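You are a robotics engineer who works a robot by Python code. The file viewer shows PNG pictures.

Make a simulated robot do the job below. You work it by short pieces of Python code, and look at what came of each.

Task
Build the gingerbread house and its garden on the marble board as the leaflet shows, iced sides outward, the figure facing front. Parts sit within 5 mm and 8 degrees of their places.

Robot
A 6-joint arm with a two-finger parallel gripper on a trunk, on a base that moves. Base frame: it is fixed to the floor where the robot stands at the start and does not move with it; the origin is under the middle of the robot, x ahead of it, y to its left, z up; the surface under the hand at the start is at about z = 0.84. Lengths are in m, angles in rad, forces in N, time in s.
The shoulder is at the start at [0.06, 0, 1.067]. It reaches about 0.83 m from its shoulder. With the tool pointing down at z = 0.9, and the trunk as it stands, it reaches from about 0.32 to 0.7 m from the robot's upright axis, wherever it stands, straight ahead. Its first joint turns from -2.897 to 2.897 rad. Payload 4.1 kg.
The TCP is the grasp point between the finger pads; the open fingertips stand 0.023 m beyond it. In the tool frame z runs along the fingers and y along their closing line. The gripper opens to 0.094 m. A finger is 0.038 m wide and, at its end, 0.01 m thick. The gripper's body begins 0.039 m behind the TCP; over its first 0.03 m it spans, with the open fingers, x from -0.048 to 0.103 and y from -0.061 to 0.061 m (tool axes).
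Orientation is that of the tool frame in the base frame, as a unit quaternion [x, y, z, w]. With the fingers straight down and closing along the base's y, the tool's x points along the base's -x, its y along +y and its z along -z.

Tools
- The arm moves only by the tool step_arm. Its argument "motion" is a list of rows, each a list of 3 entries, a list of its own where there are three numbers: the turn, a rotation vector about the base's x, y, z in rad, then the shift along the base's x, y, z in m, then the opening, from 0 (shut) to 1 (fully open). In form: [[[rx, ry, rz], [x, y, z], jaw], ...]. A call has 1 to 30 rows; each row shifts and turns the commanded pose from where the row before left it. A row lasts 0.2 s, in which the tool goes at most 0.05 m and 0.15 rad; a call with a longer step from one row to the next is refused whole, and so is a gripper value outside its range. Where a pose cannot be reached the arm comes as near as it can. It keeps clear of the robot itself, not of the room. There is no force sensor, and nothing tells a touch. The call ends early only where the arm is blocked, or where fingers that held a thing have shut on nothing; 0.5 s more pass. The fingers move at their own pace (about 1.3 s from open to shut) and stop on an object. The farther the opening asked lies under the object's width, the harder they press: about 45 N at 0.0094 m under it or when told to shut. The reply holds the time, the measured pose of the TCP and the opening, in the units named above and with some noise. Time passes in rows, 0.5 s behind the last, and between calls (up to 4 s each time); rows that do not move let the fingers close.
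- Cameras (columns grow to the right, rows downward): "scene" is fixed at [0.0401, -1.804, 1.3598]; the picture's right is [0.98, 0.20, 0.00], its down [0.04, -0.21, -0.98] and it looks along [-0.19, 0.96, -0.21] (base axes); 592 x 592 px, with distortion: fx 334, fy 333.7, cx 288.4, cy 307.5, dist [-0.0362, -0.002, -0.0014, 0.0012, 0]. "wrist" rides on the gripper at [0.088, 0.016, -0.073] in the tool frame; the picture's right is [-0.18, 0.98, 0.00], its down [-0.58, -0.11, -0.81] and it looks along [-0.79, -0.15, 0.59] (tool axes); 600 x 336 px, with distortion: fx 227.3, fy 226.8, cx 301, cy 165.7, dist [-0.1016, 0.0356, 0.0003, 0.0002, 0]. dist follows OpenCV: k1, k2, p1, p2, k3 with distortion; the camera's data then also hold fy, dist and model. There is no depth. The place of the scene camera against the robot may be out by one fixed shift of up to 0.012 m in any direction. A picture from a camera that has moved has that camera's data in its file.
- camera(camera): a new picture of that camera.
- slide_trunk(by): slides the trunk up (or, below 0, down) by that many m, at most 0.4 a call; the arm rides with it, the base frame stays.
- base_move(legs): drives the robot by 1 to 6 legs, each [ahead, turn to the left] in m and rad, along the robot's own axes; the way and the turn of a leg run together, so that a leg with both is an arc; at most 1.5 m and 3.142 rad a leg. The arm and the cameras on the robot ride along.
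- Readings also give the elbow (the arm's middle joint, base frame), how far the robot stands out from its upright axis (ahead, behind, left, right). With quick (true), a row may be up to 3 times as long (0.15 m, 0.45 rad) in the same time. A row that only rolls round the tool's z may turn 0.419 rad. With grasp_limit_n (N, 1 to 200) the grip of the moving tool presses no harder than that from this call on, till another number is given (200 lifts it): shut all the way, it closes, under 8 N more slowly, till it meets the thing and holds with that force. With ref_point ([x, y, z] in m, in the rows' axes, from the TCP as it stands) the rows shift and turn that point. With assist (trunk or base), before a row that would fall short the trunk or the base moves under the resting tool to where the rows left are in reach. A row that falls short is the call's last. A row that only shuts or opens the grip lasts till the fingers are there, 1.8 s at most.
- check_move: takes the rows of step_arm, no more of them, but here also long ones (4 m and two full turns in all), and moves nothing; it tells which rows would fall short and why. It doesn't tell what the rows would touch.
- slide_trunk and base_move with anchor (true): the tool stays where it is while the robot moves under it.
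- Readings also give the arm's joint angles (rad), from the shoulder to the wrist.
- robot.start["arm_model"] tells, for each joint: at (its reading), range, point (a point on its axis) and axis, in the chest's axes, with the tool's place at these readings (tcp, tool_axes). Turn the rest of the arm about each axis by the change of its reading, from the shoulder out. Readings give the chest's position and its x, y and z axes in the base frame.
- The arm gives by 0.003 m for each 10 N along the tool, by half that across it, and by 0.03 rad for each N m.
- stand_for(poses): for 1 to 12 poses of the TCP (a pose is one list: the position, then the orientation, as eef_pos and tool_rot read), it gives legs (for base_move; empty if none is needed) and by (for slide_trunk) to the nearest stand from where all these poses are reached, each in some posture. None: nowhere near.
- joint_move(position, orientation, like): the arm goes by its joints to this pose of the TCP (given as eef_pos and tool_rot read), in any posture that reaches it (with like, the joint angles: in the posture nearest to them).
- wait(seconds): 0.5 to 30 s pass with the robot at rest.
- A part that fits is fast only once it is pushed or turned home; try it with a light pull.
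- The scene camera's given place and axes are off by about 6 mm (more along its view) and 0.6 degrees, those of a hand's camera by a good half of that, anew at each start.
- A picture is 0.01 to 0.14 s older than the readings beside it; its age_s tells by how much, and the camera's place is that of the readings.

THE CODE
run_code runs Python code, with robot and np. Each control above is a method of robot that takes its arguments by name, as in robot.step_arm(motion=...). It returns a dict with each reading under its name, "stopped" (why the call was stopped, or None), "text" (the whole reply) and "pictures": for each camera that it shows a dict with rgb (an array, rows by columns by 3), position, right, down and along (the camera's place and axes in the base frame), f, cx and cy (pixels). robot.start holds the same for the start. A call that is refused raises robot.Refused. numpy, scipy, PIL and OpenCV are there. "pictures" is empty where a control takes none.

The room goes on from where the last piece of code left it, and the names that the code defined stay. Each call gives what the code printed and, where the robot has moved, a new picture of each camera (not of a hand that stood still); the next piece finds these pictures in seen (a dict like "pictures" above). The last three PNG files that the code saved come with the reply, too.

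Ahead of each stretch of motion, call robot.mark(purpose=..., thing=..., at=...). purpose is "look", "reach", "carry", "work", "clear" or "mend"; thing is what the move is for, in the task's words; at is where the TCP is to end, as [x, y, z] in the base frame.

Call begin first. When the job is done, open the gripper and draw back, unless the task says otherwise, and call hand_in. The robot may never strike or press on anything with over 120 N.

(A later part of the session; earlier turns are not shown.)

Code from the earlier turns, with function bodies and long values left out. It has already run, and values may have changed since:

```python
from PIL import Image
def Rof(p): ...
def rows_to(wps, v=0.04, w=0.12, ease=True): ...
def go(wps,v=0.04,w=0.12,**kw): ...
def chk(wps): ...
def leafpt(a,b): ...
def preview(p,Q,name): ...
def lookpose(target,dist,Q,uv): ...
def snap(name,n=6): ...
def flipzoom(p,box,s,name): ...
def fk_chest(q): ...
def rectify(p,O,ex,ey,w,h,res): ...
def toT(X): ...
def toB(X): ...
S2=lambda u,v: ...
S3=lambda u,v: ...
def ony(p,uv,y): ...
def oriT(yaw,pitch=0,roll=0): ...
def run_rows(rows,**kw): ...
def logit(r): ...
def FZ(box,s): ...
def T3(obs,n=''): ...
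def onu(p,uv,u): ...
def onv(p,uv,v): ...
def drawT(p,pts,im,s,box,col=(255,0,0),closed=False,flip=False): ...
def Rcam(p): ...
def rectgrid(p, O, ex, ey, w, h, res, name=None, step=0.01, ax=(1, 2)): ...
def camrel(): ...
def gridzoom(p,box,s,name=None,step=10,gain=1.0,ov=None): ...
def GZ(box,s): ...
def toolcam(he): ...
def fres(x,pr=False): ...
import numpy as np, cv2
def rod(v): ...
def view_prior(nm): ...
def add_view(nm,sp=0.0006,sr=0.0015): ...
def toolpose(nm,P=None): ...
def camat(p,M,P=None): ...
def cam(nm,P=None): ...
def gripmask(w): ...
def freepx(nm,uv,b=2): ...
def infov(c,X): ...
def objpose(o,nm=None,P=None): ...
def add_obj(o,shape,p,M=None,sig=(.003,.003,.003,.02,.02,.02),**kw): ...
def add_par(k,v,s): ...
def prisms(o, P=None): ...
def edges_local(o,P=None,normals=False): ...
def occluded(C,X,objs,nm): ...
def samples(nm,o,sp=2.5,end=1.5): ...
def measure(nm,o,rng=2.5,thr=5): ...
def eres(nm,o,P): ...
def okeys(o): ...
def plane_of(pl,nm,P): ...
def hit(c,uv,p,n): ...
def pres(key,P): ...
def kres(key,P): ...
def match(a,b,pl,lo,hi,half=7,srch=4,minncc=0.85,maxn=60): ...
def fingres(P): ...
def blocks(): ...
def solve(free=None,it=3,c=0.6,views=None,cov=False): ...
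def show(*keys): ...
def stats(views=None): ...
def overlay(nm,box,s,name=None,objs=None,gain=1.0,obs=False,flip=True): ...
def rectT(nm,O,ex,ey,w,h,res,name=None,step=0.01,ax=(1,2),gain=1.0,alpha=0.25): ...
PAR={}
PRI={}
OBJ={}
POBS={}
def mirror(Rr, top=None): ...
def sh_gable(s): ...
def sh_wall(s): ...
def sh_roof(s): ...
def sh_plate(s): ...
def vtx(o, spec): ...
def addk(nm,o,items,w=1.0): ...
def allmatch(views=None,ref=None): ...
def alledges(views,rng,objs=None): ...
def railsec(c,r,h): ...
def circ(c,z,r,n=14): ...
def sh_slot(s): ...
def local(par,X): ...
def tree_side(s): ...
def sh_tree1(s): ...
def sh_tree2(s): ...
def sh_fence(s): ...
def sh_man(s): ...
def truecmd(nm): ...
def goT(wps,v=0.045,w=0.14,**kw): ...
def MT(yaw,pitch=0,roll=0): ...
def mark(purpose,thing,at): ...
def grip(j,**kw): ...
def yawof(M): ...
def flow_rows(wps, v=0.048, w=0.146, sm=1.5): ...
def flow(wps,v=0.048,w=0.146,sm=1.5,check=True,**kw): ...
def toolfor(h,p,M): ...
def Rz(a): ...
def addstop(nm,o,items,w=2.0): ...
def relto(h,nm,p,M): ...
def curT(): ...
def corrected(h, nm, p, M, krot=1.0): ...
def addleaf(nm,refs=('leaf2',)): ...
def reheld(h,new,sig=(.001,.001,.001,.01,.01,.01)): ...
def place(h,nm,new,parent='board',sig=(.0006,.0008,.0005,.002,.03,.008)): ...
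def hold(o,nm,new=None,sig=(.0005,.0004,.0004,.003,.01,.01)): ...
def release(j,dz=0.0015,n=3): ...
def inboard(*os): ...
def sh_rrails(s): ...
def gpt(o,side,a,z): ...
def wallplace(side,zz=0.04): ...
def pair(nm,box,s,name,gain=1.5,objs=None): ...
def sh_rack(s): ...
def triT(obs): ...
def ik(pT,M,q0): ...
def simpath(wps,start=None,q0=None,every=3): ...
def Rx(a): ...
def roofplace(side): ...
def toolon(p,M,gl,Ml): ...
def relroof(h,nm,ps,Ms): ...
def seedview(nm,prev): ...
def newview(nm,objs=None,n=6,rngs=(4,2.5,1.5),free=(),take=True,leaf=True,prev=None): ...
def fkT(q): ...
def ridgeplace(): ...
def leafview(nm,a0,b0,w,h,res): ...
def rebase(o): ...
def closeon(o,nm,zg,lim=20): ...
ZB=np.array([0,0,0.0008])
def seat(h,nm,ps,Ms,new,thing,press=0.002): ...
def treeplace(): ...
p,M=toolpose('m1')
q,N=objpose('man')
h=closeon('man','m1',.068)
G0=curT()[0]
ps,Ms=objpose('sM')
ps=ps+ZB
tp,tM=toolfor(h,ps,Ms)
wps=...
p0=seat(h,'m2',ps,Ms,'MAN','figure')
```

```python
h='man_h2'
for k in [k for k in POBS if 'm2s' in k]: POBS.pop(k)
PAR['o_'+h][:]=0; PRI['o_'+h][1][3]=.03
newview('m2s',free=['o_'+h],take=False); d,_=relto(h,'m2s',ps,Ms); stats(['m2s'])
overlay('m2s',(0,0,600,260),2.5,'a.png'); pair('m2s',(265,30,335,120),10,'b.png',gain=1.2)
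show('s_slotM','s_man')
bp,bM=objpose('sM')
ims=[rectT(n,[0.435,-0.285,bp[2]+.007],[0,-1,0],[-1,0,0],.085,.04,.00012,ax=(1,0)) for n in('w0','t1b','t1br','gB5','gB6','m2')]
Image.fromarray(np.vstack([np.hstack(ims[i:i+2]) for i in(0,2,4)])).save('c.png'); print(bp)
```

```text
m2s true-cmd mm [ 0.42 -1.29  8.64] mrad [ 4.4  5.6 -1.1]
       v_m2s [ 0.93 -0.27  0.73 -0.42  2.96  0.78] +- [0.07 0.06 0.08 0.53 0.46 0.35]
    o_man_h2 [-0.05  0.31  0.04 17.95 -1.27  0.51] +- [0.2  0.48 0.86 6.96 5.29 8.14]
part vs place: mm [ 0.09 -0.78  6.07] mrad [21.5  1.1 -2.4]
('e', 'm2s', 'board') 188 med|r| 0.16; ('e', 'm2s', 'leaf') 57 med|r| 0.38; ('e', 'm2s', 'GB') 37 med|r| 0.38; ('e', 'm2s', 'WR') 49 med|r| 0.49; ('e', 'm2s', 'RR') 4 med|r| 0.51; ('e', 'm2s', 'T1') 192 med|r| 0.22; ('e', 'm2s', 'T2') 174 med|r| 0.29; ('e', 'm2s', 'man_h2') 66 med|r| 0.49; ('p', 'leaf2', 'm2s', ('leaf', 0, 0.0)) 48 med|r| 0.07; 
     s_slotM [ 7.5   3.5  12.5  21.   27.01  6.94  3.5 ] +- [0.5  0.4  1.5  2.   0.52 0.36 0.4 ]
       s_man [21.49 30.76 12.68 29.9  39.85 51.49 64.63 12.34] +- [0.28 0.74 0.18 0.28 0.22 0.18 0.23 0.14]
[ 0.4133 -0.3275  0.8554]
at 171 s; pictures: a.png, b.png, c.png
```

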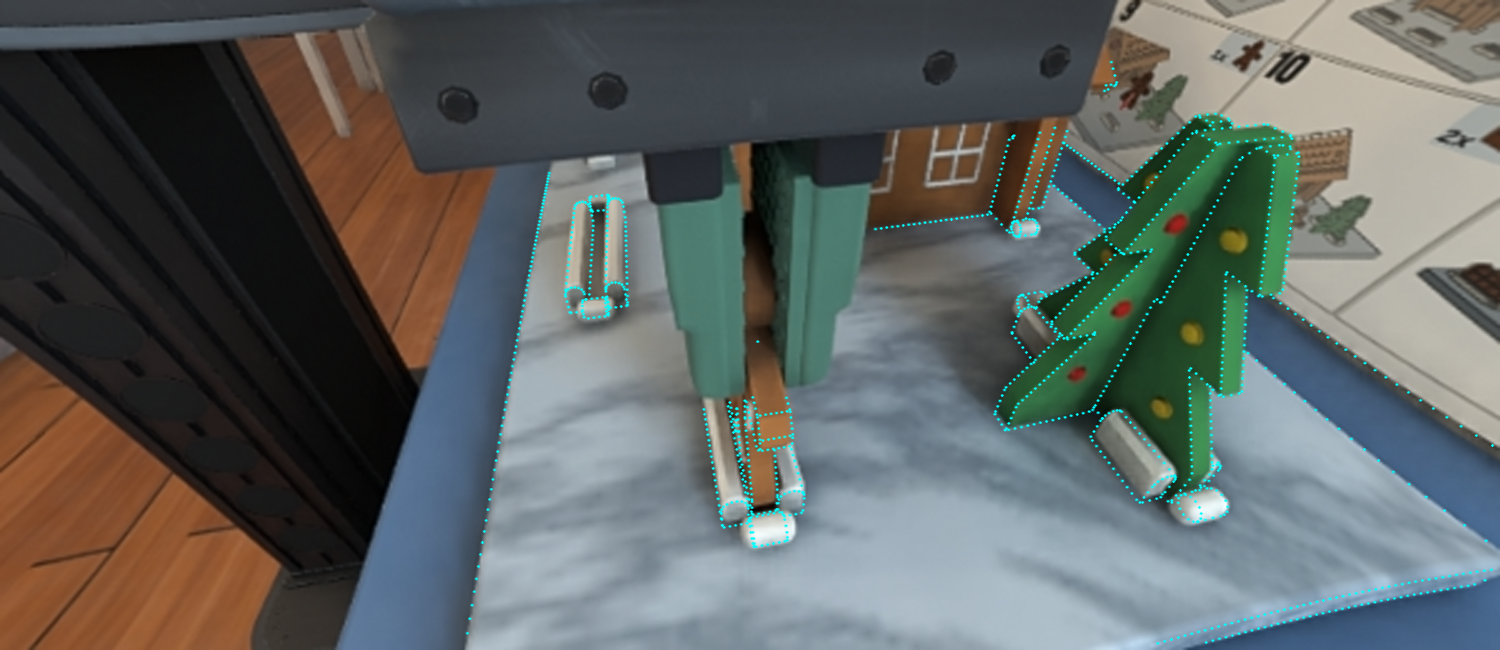

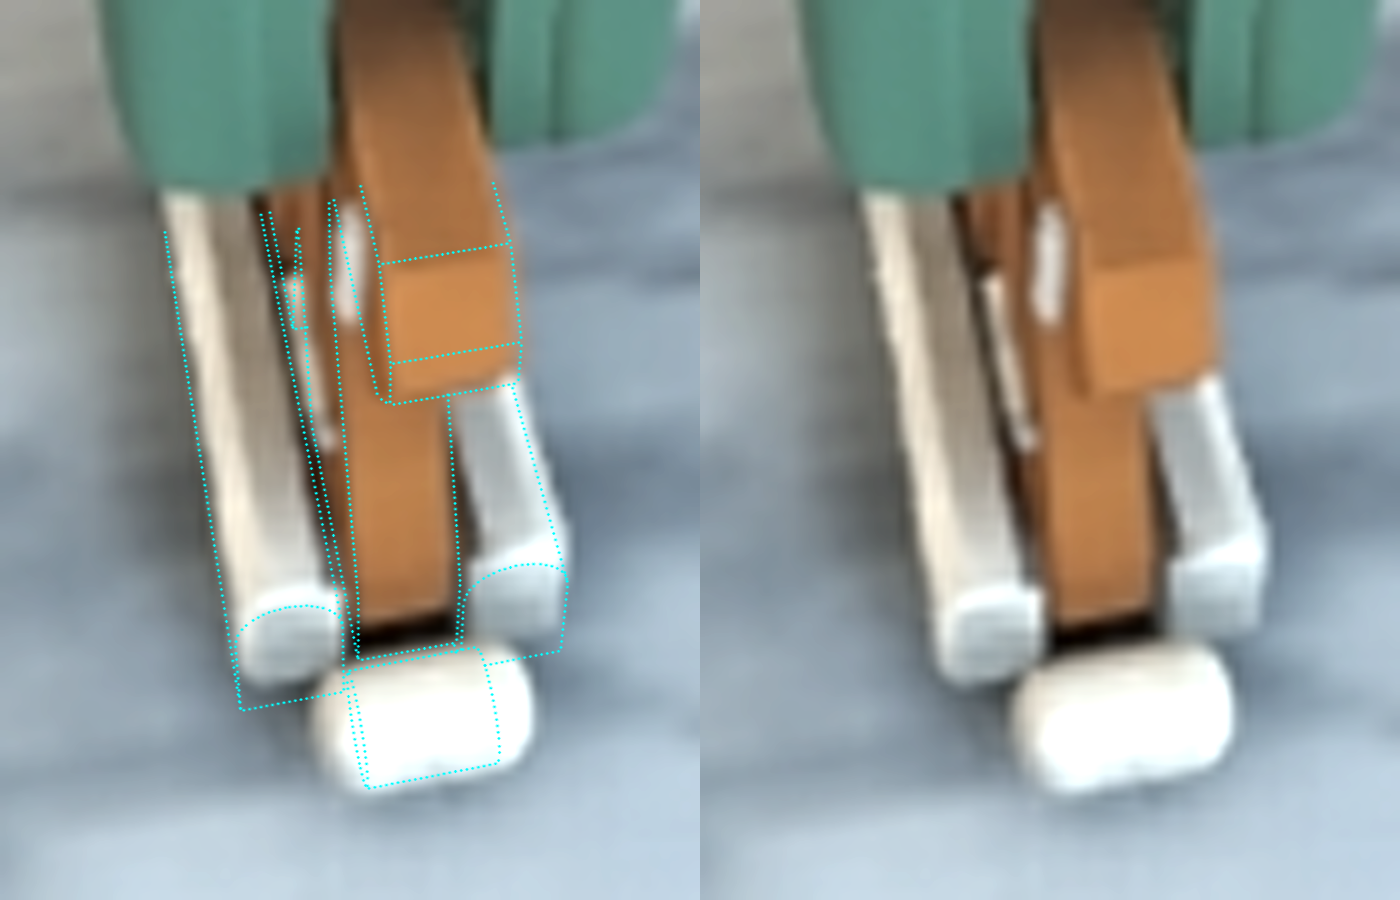

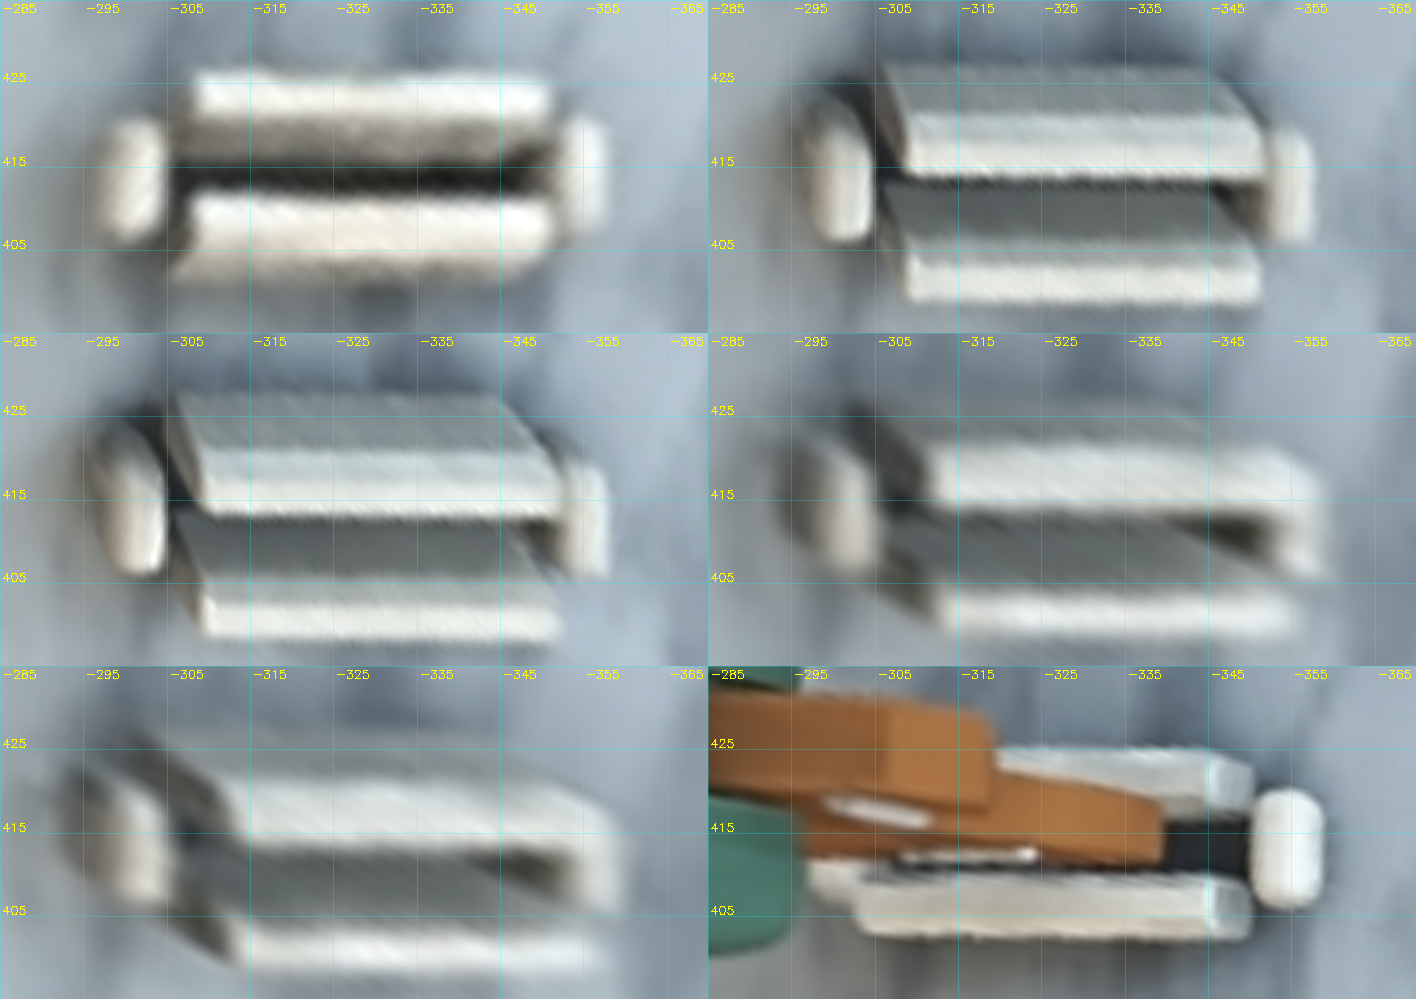

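```python
PAR['s_man'][0]=.022; PRI['s_man'][0][0]=.022; PRI['s_man'][1][0]=1e-4
PAR['s_slotM'][3]=.020; PAR['s_slotM'][4]=.0266
a=overlay('m2',(275,40,320,120),11,objs=[],gain=1.3); b=overlay('m2s',(275,40,320,120),11,objs=[],gain=1.3); c=overlay('m1g',(275,40,320,120),11,objs=[],gain=1.6)
im=np.hstack([c,a,b])
for y in range(0,im.shape[0],110): im[y,::4]=(0,255,255)
Image.fromarray(im).save('a.png')
L=prisms('man_h')[0][0][0]; print(len(L),[(i,np.round(x,4).tolist()) for i,x in enumerate(L) if x[0]<0])
Image.fromarray(np.hstack([rectT('t2a',[0.6135,0.155,0.93],[0,-1,0],[0,0,-1],.08,.09,.00017,gain=1.5),rectT('wA5',[0.6068,0.155,0.93],[0,-1,0],[0,0,-1],.08,.09,.00017,gain=1.3),rectT('rack1b',[0.6068,0.155,0.93],[0,-1,0],[0,0,-1],.08,.09,.00017,gain=1.3)])).save('b.png')
```

```text
32 [(16, [-0.0032, 0.0766]), (17, [-0.0079, 0.0741]), (18, [-0.0112, 0.0698]), (19, [-0.0123, 0.0646]), (20, [-0.0107, 0.0585]), (21, [-0.008, 0.0515]), (22, [-0.0269, 0.0515]), (23, [-0.0299, 0.0475]), (24, [-0.0299, 0.0439]), (25, [-0.0269, 0.0399]), (26, [-0.0127, 0.0399]), (27, [-0.0127, 0.0308]), (28, [-0.022, 0.008]), (29, [-0.022, 0.0]), (30, [-0.004, 0.0]), (31, [-0.0005, 0.017])]
at 171 s; pictures: a.png, b.png
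```

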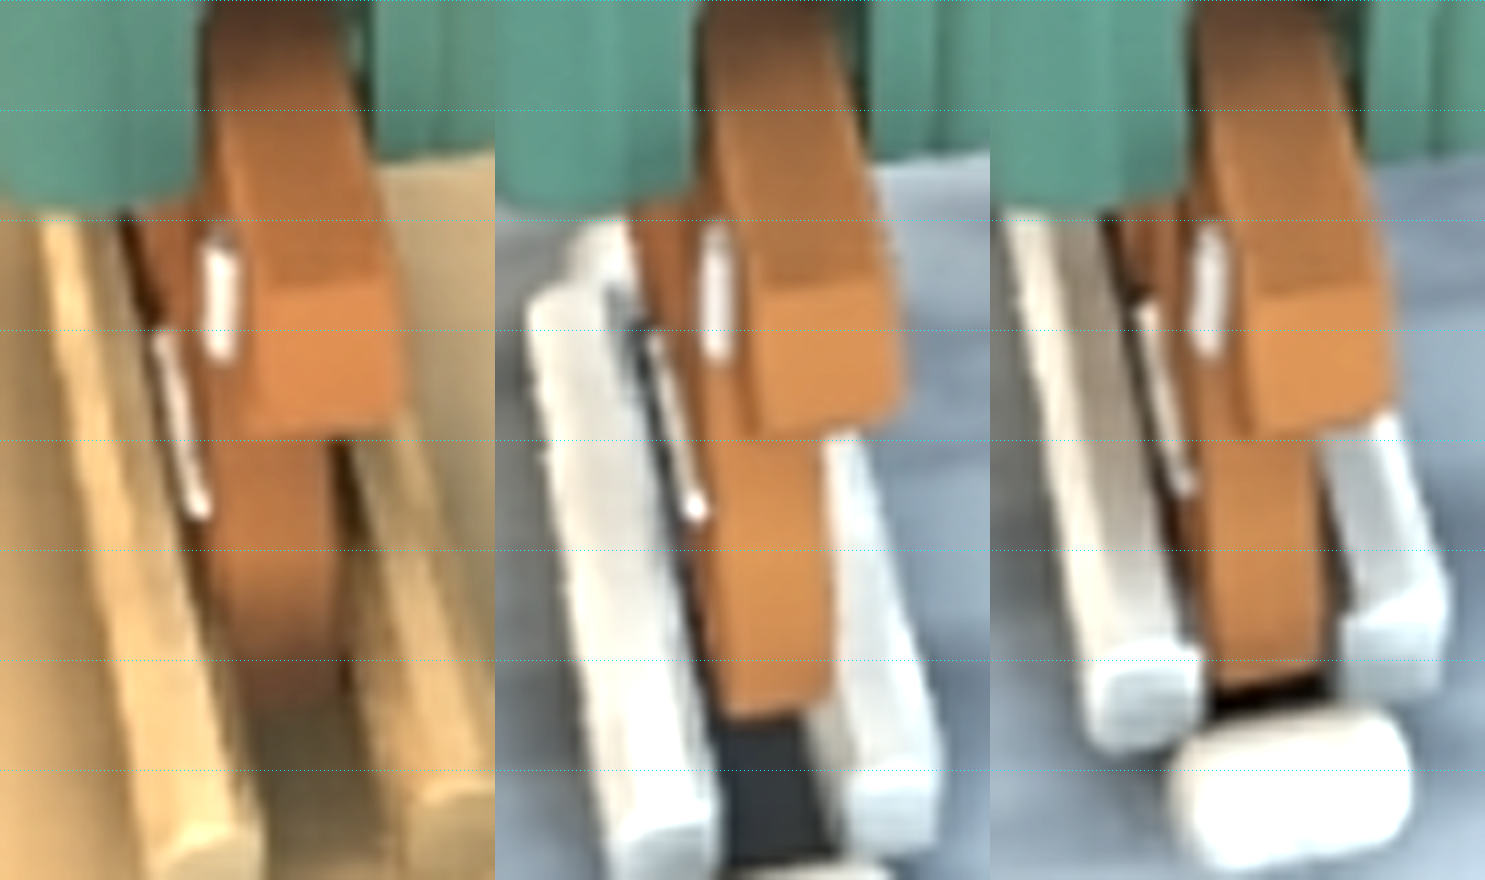

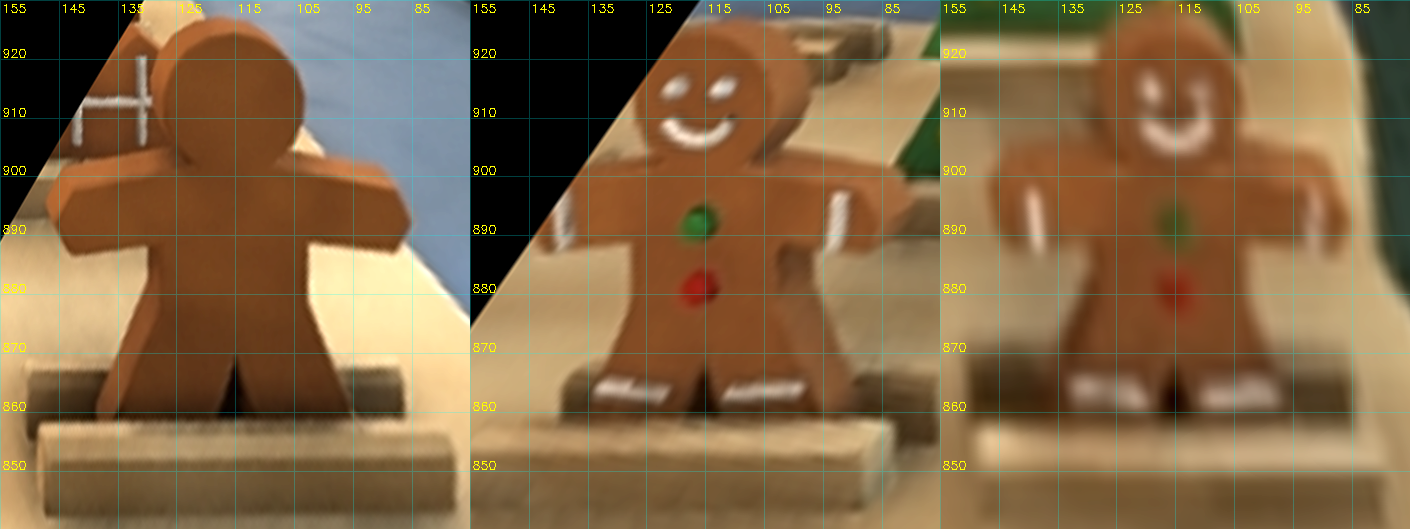

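```python
Z=FZ((275,40,320,120),11)
# reference: how it sat before, from the foot's near end
addk('m2','man_h',[(0,29,-1,Z(722-495,724)),(0,29,1,Z(830-495,707))],3); PAR['o_man_h'][:]=0
for rng in(1.5,1.5): solve(['o_man_h'],it=2,c=.5); measure('m2','man_h',rng)
show('o_man_h'); relto('man_h','m2',ps,Ms)
d0=PAR['o_man_h']; OBJ[h]['p']=OBJ['man_h']['p']+OBJ['man_h']['M']@d0[:3]; OBJ[h]['M']=OBJ['man_h']['M']@rod(d0[3:]); PAR['o_'+h][:]=[0,.0016,0,.03,0,0]; PRI['o_'+h][1][:]=[.0005,.003,.0007,.05,.005,.005]
addk('m2s',h,[(0,29,-1,Z(1214-990,692)),(0,29,1,Z(1322-990,675))],3)
for rng in(1.5,1.5): measure('m2s',h,rng); solve(['o_'+h],it=2,c=.5)
show('o_'+h); relto(h,'m2s',ps,Ms)
c=cam('m2s'); zs=objpose('sM')[0][2]+.0069
print('near bead',hit(c,[Z(1291-990,787)],np.array([0,0,zs]),np.array([0,0,1.])),hit(cam('m2'),[FZ((260,0,350,130),8)(460,766)],np.array([0,0,zs]),np.array([0,0,1.])))
q,N=objpose(h,'m2s'); print('feet',q+N@[0,-.022,0],q+N@[0,.022,0],zs)
tp,tM=corrected(h,'m2',ps+[0,-0.0002,0],Ms,krot=0.6); print(tp,curT()[0])
mark('mend','figure',tp+[0,0,.012])
r=flow([(curT()[0]+[0,0,0.009],None,0,0.005),(tp+[0,0,0.012],tM,0,0.004)],sm=.7)
h=reheld(h,'man_h3',sig=(.0005,.001,.0005,.02,.005,.005))
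newview('m3',free=['o_'+h],rngs=(3,2,1.5)); relto(h,'m3',ps,Ms); pair('m3',(265,30,335,120),10,'b.png',gain=1.2)
```

```text
o_man_h [-0.04  0.14  0.06  0.6   2.81 -1.07] +- [0.14 0.21 0.35 2.92 3.42 6.75]
part vs place: mm [-0.28  0.27 24.68] mrad [2.  7.8 1.8]
    o_man_h2 [ 0.17  2.67  0.08 62.38 -2.09  0.79] +- [0.15 0.37 0.66 5.33 3.02 4.57]
part vs place: mm [0.26 2.1  6.44] mrad [64.5  3.4 -4.2]
near bead [[ 0.4131 -0.3544  0.8623]] [[ 0.413  -0.3547  0.8623]]
feet [ 0.4132 -0.3473  0.8613] [ 0.4139 -0.3034  0.8641] 0.8623296323192126
[ 0.413  -0.3261  0.9241] [ 0.4132 -0.3269  0.9225]
t 172.0 cmdT [ 0.413  -0.3261  0.9361] meas-cmd mm(T) [-0.1  0.1  0.5] rot err deg [ 0.17  0.   -0.04] grip 0.0068 chest [0.0627, 0.1252, 1.1518] q [1.019, 0.773, 0.0, 1.677, -0.049, 0.639, -2.539]
m3 true-cmd mm [0.68 0.75 0.82] mrad [ 2.9  4.4 -1.9]
        v_m3 [ 0.24  0.18  0.29 -0.09  3.12  0.09] +- [0.07 0.07 0.08 0.54 0.47 0.36]
    o_man_h3 [ 0.05  0.7   0.03 19.36 -0.47  0.24] +- [0.16 0.38 0.48 6.19 3.46 4.66]
part vs place: mm [ 0.54  1.35 12.23] mrad [21.4  0.6 -3.4]
at 172 s; pictures: scene, wrist, b.png
```

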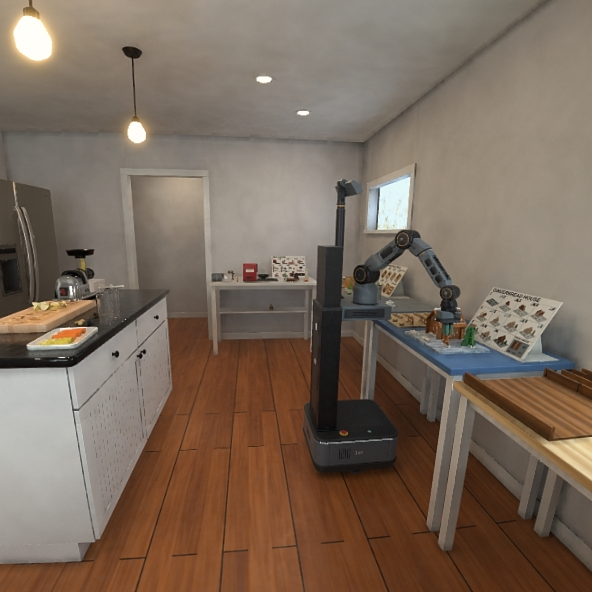

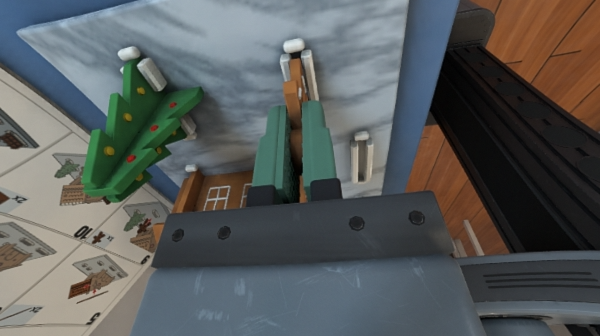

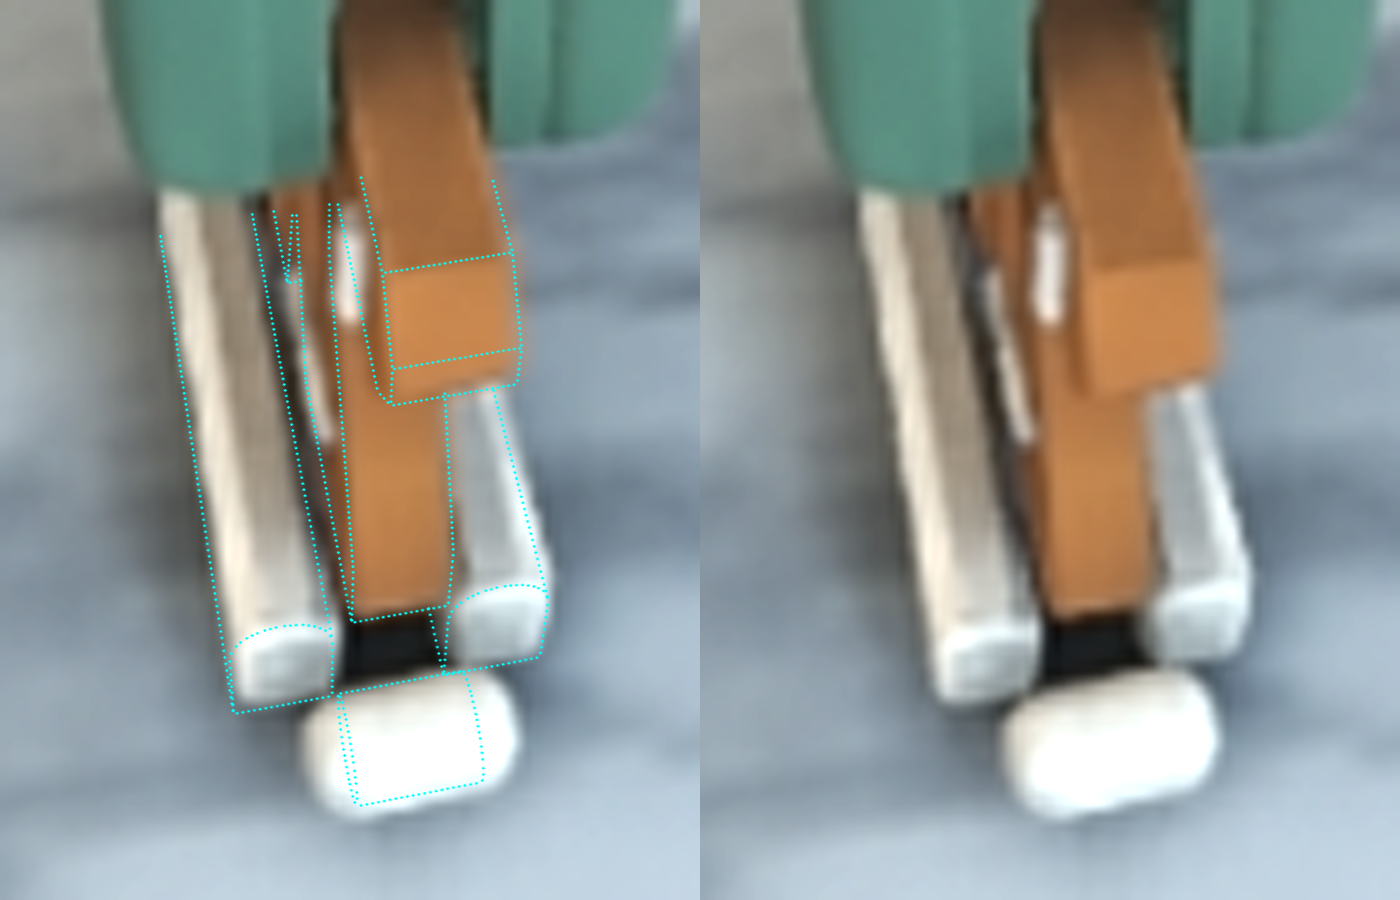

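```python
c0,cM=curT(); tp=c0+np.array([-0.0005,-0.0017,-0.0122])
mark('carry','figure',tp)
r=flow([(tp+[0,0,0.0105],None,0,0.003),(tp+[0,0,0.003],None,0,0.004)],sm=.5)
newview('m4',rngs=(3,2,1.5)); d,_=relto(h,'m4',ps,Ms); pair('m4',(265,30,335,120),10,'b.png',gain=1.2)
assert d[2]<0.0042
r=flow([(tp+[0,0,-0.002],None,0,0.004)],sm=.5)
newview('m5',rngs=(3,2,1.5)); d,_=relto(h,'m5',ps,Ms); pair('m5',(265,30,335,120),10,'a.png',gain=1.2)
```

```text
t 172.9 cmdT [ 0.4125 -0.3278  0.9269] meas-cmd mm(T) [0.3 1.1 3.4] rot err deg [-0.08 -0.04 -0.14] grip 0.0068 chest [0.0619, 0.1262, 1.1502] q [1.021, 0.789, 0.0, 1.672, -0.049, 0.627, -2.541]
m4 true-cmd mm [0.82 1.32 4.77] mrad [ 0.1  2.7 -1.8]
        v_m4 [0.7  0.5  0.76 1.05 3.49 1.14] +- [0.07 0.06 0.08 0.53 0.48 0.37]
part vs place: mm [0.29 0.02 6.98] mrad [18.6 -1.  -3.3]
Traceback (most recent call last):
  File "code74", line 6, in <module>
    assert d[2]<0.0042
           ^^^^^^^^^^^
AssertionError
at 173 s; pictures: scene, wrist, b.png
```

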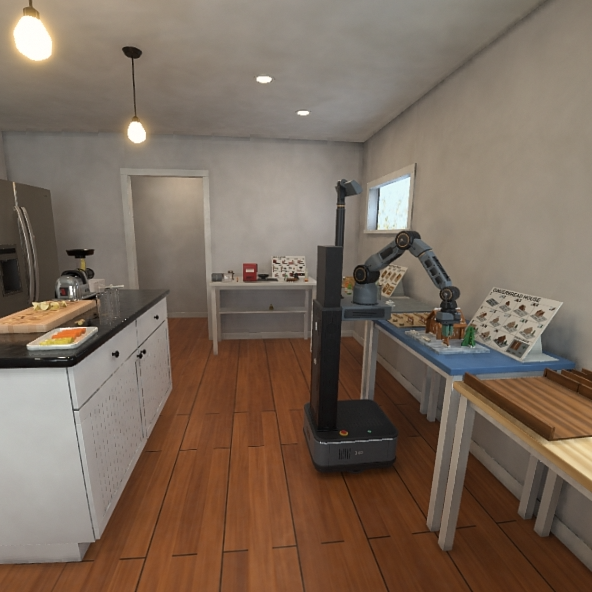

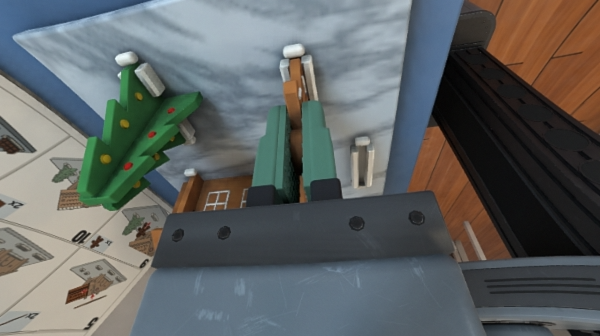

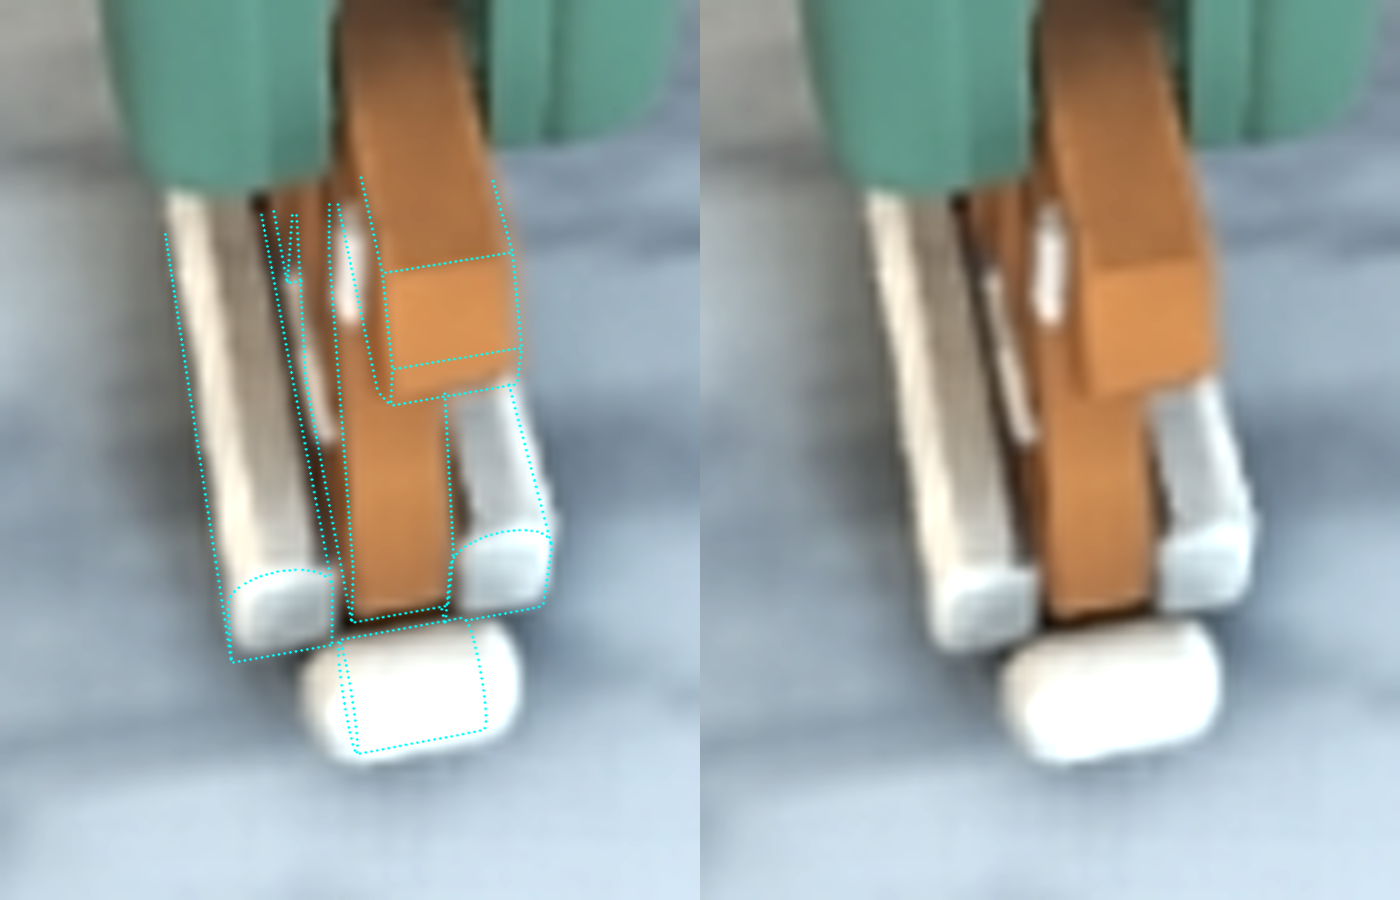

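```python
tp=tp+[-0.0002,0.00105,0]
mark('mend','figure',tp)
r=flow([(tp+[0,0,0.008],None,0,0.004),(tp+[0,0,0.004],None,0,0.002)],sm=.3)
newview('m5',rngs=(3,2,1.5)); d,_=relto(h,'m5',ps,Ms); pair('m5',(265,30,335,120),10,'b.png',gain=1.2)
assert d[2]<0.0052
mark('carry','figure',tp)
r=flow([(tp+[0,0,-0.002],None,0,0.004)],sm=.5)
newview('m6',rngs=(3,2,1.5)); d,_=relto(h,'m6',ps,Ms); pair('m6',(265,30,335,120),10,'a.png',gain=1.2)
```

```text
t 174.0 cmdT [ 0.4123 -0.3268  0.9279] meas-cmd mm(T) [ 0.3 -0.   2.4] rot err deg [ 0.08 -0.07 -0.13] grip 0.0068 chest [0.0621, 0.1259, 1.1501] q [1.021, 0.787, 0.0, 1.672, -0.049, 0.627, -2.541]
m5 true-cmd mm [0.8  0.22 3.8 ] mrad [ 0.5  2.8 -1.9]
        v_m5 [ 0.62  0.54  0.76 -0.2   3.67  1.14] +- [0.07 0.06 0.08 0.53 0.48 0.37]
part vs place: mm [0.06 0.01 7.01] mrad [19.  -0.9 -3.4]
Traceback (most recent call last):
  File "code75", line 6, in <module>
    assert d[2]<0.0052
           ^^^^^^^^^^^
AssertionError
at 174 s; pictures: scene, wrist, b.png
```

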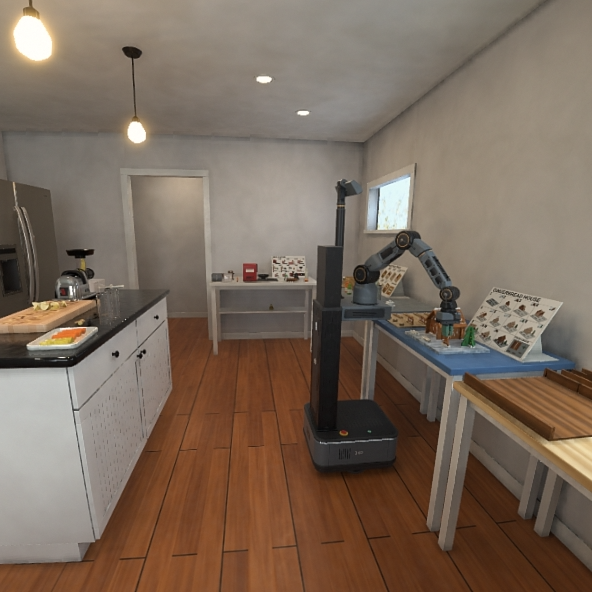

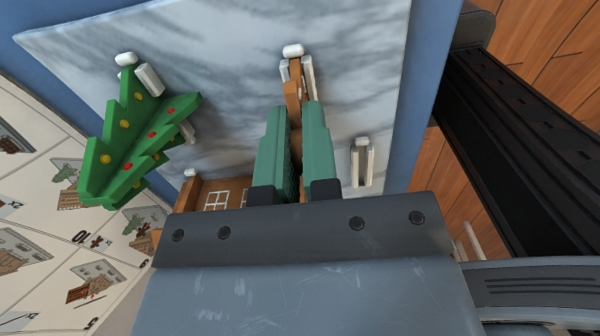

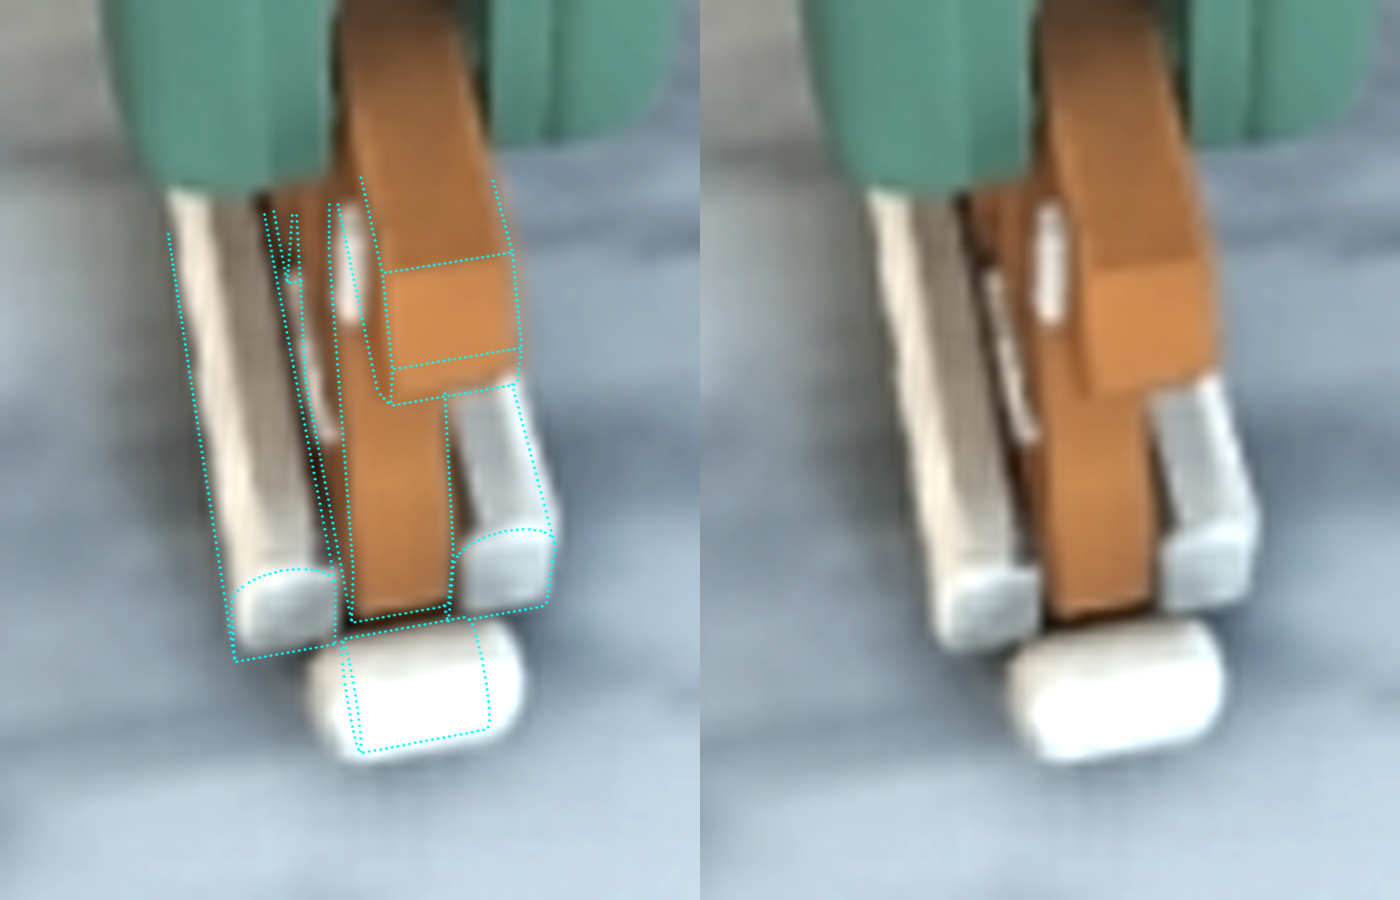

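```python
import inspect
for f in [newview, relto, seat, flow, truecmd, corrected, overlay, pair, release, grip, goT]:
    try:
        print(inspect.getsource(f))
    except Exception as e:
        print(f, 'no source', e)
print(curT())
print(tp, ps)
```

```text
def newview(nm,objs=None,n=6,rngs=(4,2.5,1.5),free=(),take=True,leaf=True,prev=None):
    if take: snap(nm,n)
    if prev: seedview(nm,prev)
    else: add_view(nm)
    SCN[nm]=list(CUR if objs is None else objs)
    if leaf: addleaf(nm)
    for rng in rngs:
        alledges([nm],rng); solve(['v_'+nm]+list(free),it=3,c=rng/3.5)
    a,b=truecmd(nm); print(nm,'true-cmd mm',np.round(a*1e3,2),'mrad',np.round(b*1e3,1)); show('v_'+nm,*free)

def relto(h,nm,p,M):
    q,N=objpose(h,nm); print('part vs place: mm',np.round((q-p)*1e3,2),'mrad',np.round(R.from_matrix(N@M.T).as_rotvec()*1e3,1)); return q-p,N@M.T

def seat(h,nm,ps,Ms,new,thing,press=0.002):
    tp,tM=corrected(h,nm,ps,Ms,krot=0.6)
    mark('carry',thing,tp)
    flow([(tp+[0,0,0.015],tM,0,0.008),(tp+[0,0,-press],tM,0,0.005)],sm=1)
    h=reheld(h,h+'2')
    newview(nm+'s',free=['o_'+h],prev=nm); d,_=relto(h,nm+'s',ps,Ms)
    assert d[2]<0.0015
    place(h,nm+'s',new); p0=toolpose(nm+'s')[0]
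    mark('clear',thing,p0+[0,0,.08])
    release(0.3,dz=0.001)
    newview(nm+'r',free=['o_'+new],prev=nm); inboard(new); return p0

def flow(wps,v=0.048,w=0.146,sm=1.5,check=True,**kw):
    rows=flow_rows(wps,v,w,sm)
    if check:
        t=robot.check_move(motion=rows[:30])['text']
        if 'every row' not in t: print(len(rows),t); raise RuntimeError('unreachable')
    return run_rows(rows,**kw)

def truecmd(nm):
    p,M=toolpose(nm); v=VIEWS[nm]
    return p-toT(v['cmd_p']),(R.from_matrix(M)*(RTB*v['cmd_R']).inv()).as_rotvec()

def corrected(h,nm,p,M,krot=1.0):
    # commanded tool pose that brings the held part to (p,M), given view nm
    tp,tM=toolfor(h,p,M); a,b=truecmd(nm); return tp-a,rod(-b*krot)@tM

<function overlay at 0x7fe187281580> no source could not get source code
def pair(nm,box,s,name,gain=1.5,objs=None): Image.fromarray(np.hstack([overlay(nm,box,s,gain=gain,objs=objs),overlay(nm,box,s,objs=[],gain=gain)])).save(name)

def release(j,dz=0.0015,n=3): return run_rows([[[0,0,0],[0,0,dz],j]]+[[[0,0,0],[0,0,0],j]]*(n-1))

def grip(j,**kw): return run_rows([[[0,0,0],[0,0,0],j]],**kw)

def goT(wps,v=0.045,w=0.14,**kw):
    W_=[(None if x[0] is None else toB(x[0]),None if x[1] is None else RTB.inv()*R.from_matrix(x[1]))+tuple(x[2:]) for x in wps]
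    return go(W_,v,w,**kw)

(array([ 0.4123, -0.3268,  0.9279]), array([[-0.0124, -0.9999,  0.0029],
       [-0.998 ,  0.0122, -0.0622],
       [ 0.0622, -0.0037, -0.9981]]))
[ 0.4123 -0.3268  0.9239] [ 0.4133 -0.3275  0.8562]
at 174 s; pictures: none, as the robot has not moved
```

```python
r=robot.camera(camera='wrist')
from PIL import Image
im=Image.fromarray(r['pictures']['wrist']['rgb']); im.resize((1200,672),Image.LANCZOS).save('w.png')
r=robot.camera(camera='scene')
im=Image.fromarray(r['pictures']['scene']['rgb']); im.resize((1184,1184),Image.LANCZOS).save('s.png')
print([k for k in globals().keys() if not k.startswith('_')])
```

```text
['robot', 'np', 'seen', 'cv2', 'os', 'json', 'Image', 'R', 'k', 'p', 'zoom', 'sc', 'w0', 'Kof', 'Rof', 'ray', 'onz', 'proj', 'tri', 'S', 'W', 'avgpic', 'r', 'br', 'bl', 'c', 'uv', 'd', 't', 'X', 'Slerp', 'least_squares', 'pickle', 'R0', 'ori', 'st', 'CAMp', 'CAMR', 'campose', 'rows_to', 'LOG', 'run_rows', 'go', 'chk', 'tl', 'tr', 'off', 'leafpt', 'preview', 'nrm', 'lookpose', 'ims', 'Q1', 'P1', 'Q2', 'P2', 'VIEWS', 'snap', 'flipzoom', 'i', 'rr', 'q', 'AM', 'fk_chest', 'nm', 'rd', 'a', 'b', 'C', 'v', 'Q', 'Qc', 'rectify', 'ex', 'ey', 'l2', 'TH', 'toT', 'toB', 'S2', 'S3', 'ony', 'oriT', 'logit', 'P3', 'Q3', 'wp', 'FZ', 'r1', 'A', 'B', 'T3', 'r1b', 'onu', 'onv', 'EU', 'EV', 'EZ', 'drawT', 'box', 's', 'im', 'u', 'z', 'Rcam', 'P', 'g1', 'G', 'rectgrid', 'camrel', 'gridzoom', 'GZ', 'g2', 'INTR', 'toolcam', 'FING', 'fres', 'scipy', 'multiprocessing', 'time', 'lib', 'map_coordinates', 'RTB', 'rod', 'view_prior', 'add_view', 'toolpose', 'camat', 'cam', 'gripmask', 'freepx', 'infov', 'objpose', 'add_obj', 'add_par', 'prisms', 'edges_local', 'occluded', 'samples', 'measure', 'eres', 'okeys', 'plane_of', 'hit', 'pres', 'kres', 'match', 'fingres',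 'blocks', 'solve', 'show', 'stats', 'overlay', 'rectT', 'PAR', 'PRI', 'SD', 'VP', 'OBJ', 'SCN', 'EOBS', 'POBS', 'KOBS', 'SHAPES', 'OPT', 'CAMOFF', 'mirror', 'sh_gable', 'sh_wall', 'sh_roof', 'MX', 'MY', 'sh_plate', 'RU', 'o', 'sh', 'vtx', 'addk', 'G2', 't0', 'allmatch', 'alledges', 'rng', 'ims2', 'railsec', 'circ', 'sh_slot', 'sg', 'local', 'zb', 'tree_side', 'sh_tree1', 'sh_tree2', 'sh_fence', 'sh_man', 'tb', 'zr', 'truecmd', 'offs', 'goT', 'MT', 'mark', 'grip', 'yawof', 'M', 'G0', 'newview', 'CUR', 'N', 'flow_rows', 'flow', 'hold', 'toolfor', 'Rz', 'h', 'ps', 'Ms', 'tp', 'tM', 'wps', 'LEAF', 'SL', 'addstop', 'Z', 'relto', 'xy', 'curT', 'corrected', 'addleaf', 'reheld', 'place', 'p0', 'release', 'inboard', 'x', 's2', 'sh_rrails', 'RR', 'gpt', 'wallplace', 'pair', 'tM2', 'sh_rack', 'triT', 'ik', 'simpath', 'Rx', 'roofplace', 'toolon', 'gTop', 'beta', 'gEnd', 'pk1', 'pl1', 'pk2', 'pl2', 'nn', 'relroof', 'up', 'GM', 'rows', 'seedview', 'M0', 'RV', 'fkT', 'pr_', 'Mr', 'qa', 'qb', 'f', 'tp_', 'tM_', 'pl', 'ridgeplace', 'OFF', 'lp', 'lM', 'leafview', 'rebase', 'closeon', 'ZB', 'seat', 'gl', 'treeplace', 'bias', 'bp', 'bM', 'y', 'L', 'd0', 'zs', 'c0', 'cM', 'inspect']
at 174 s; pictures: w.png, s.png
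```

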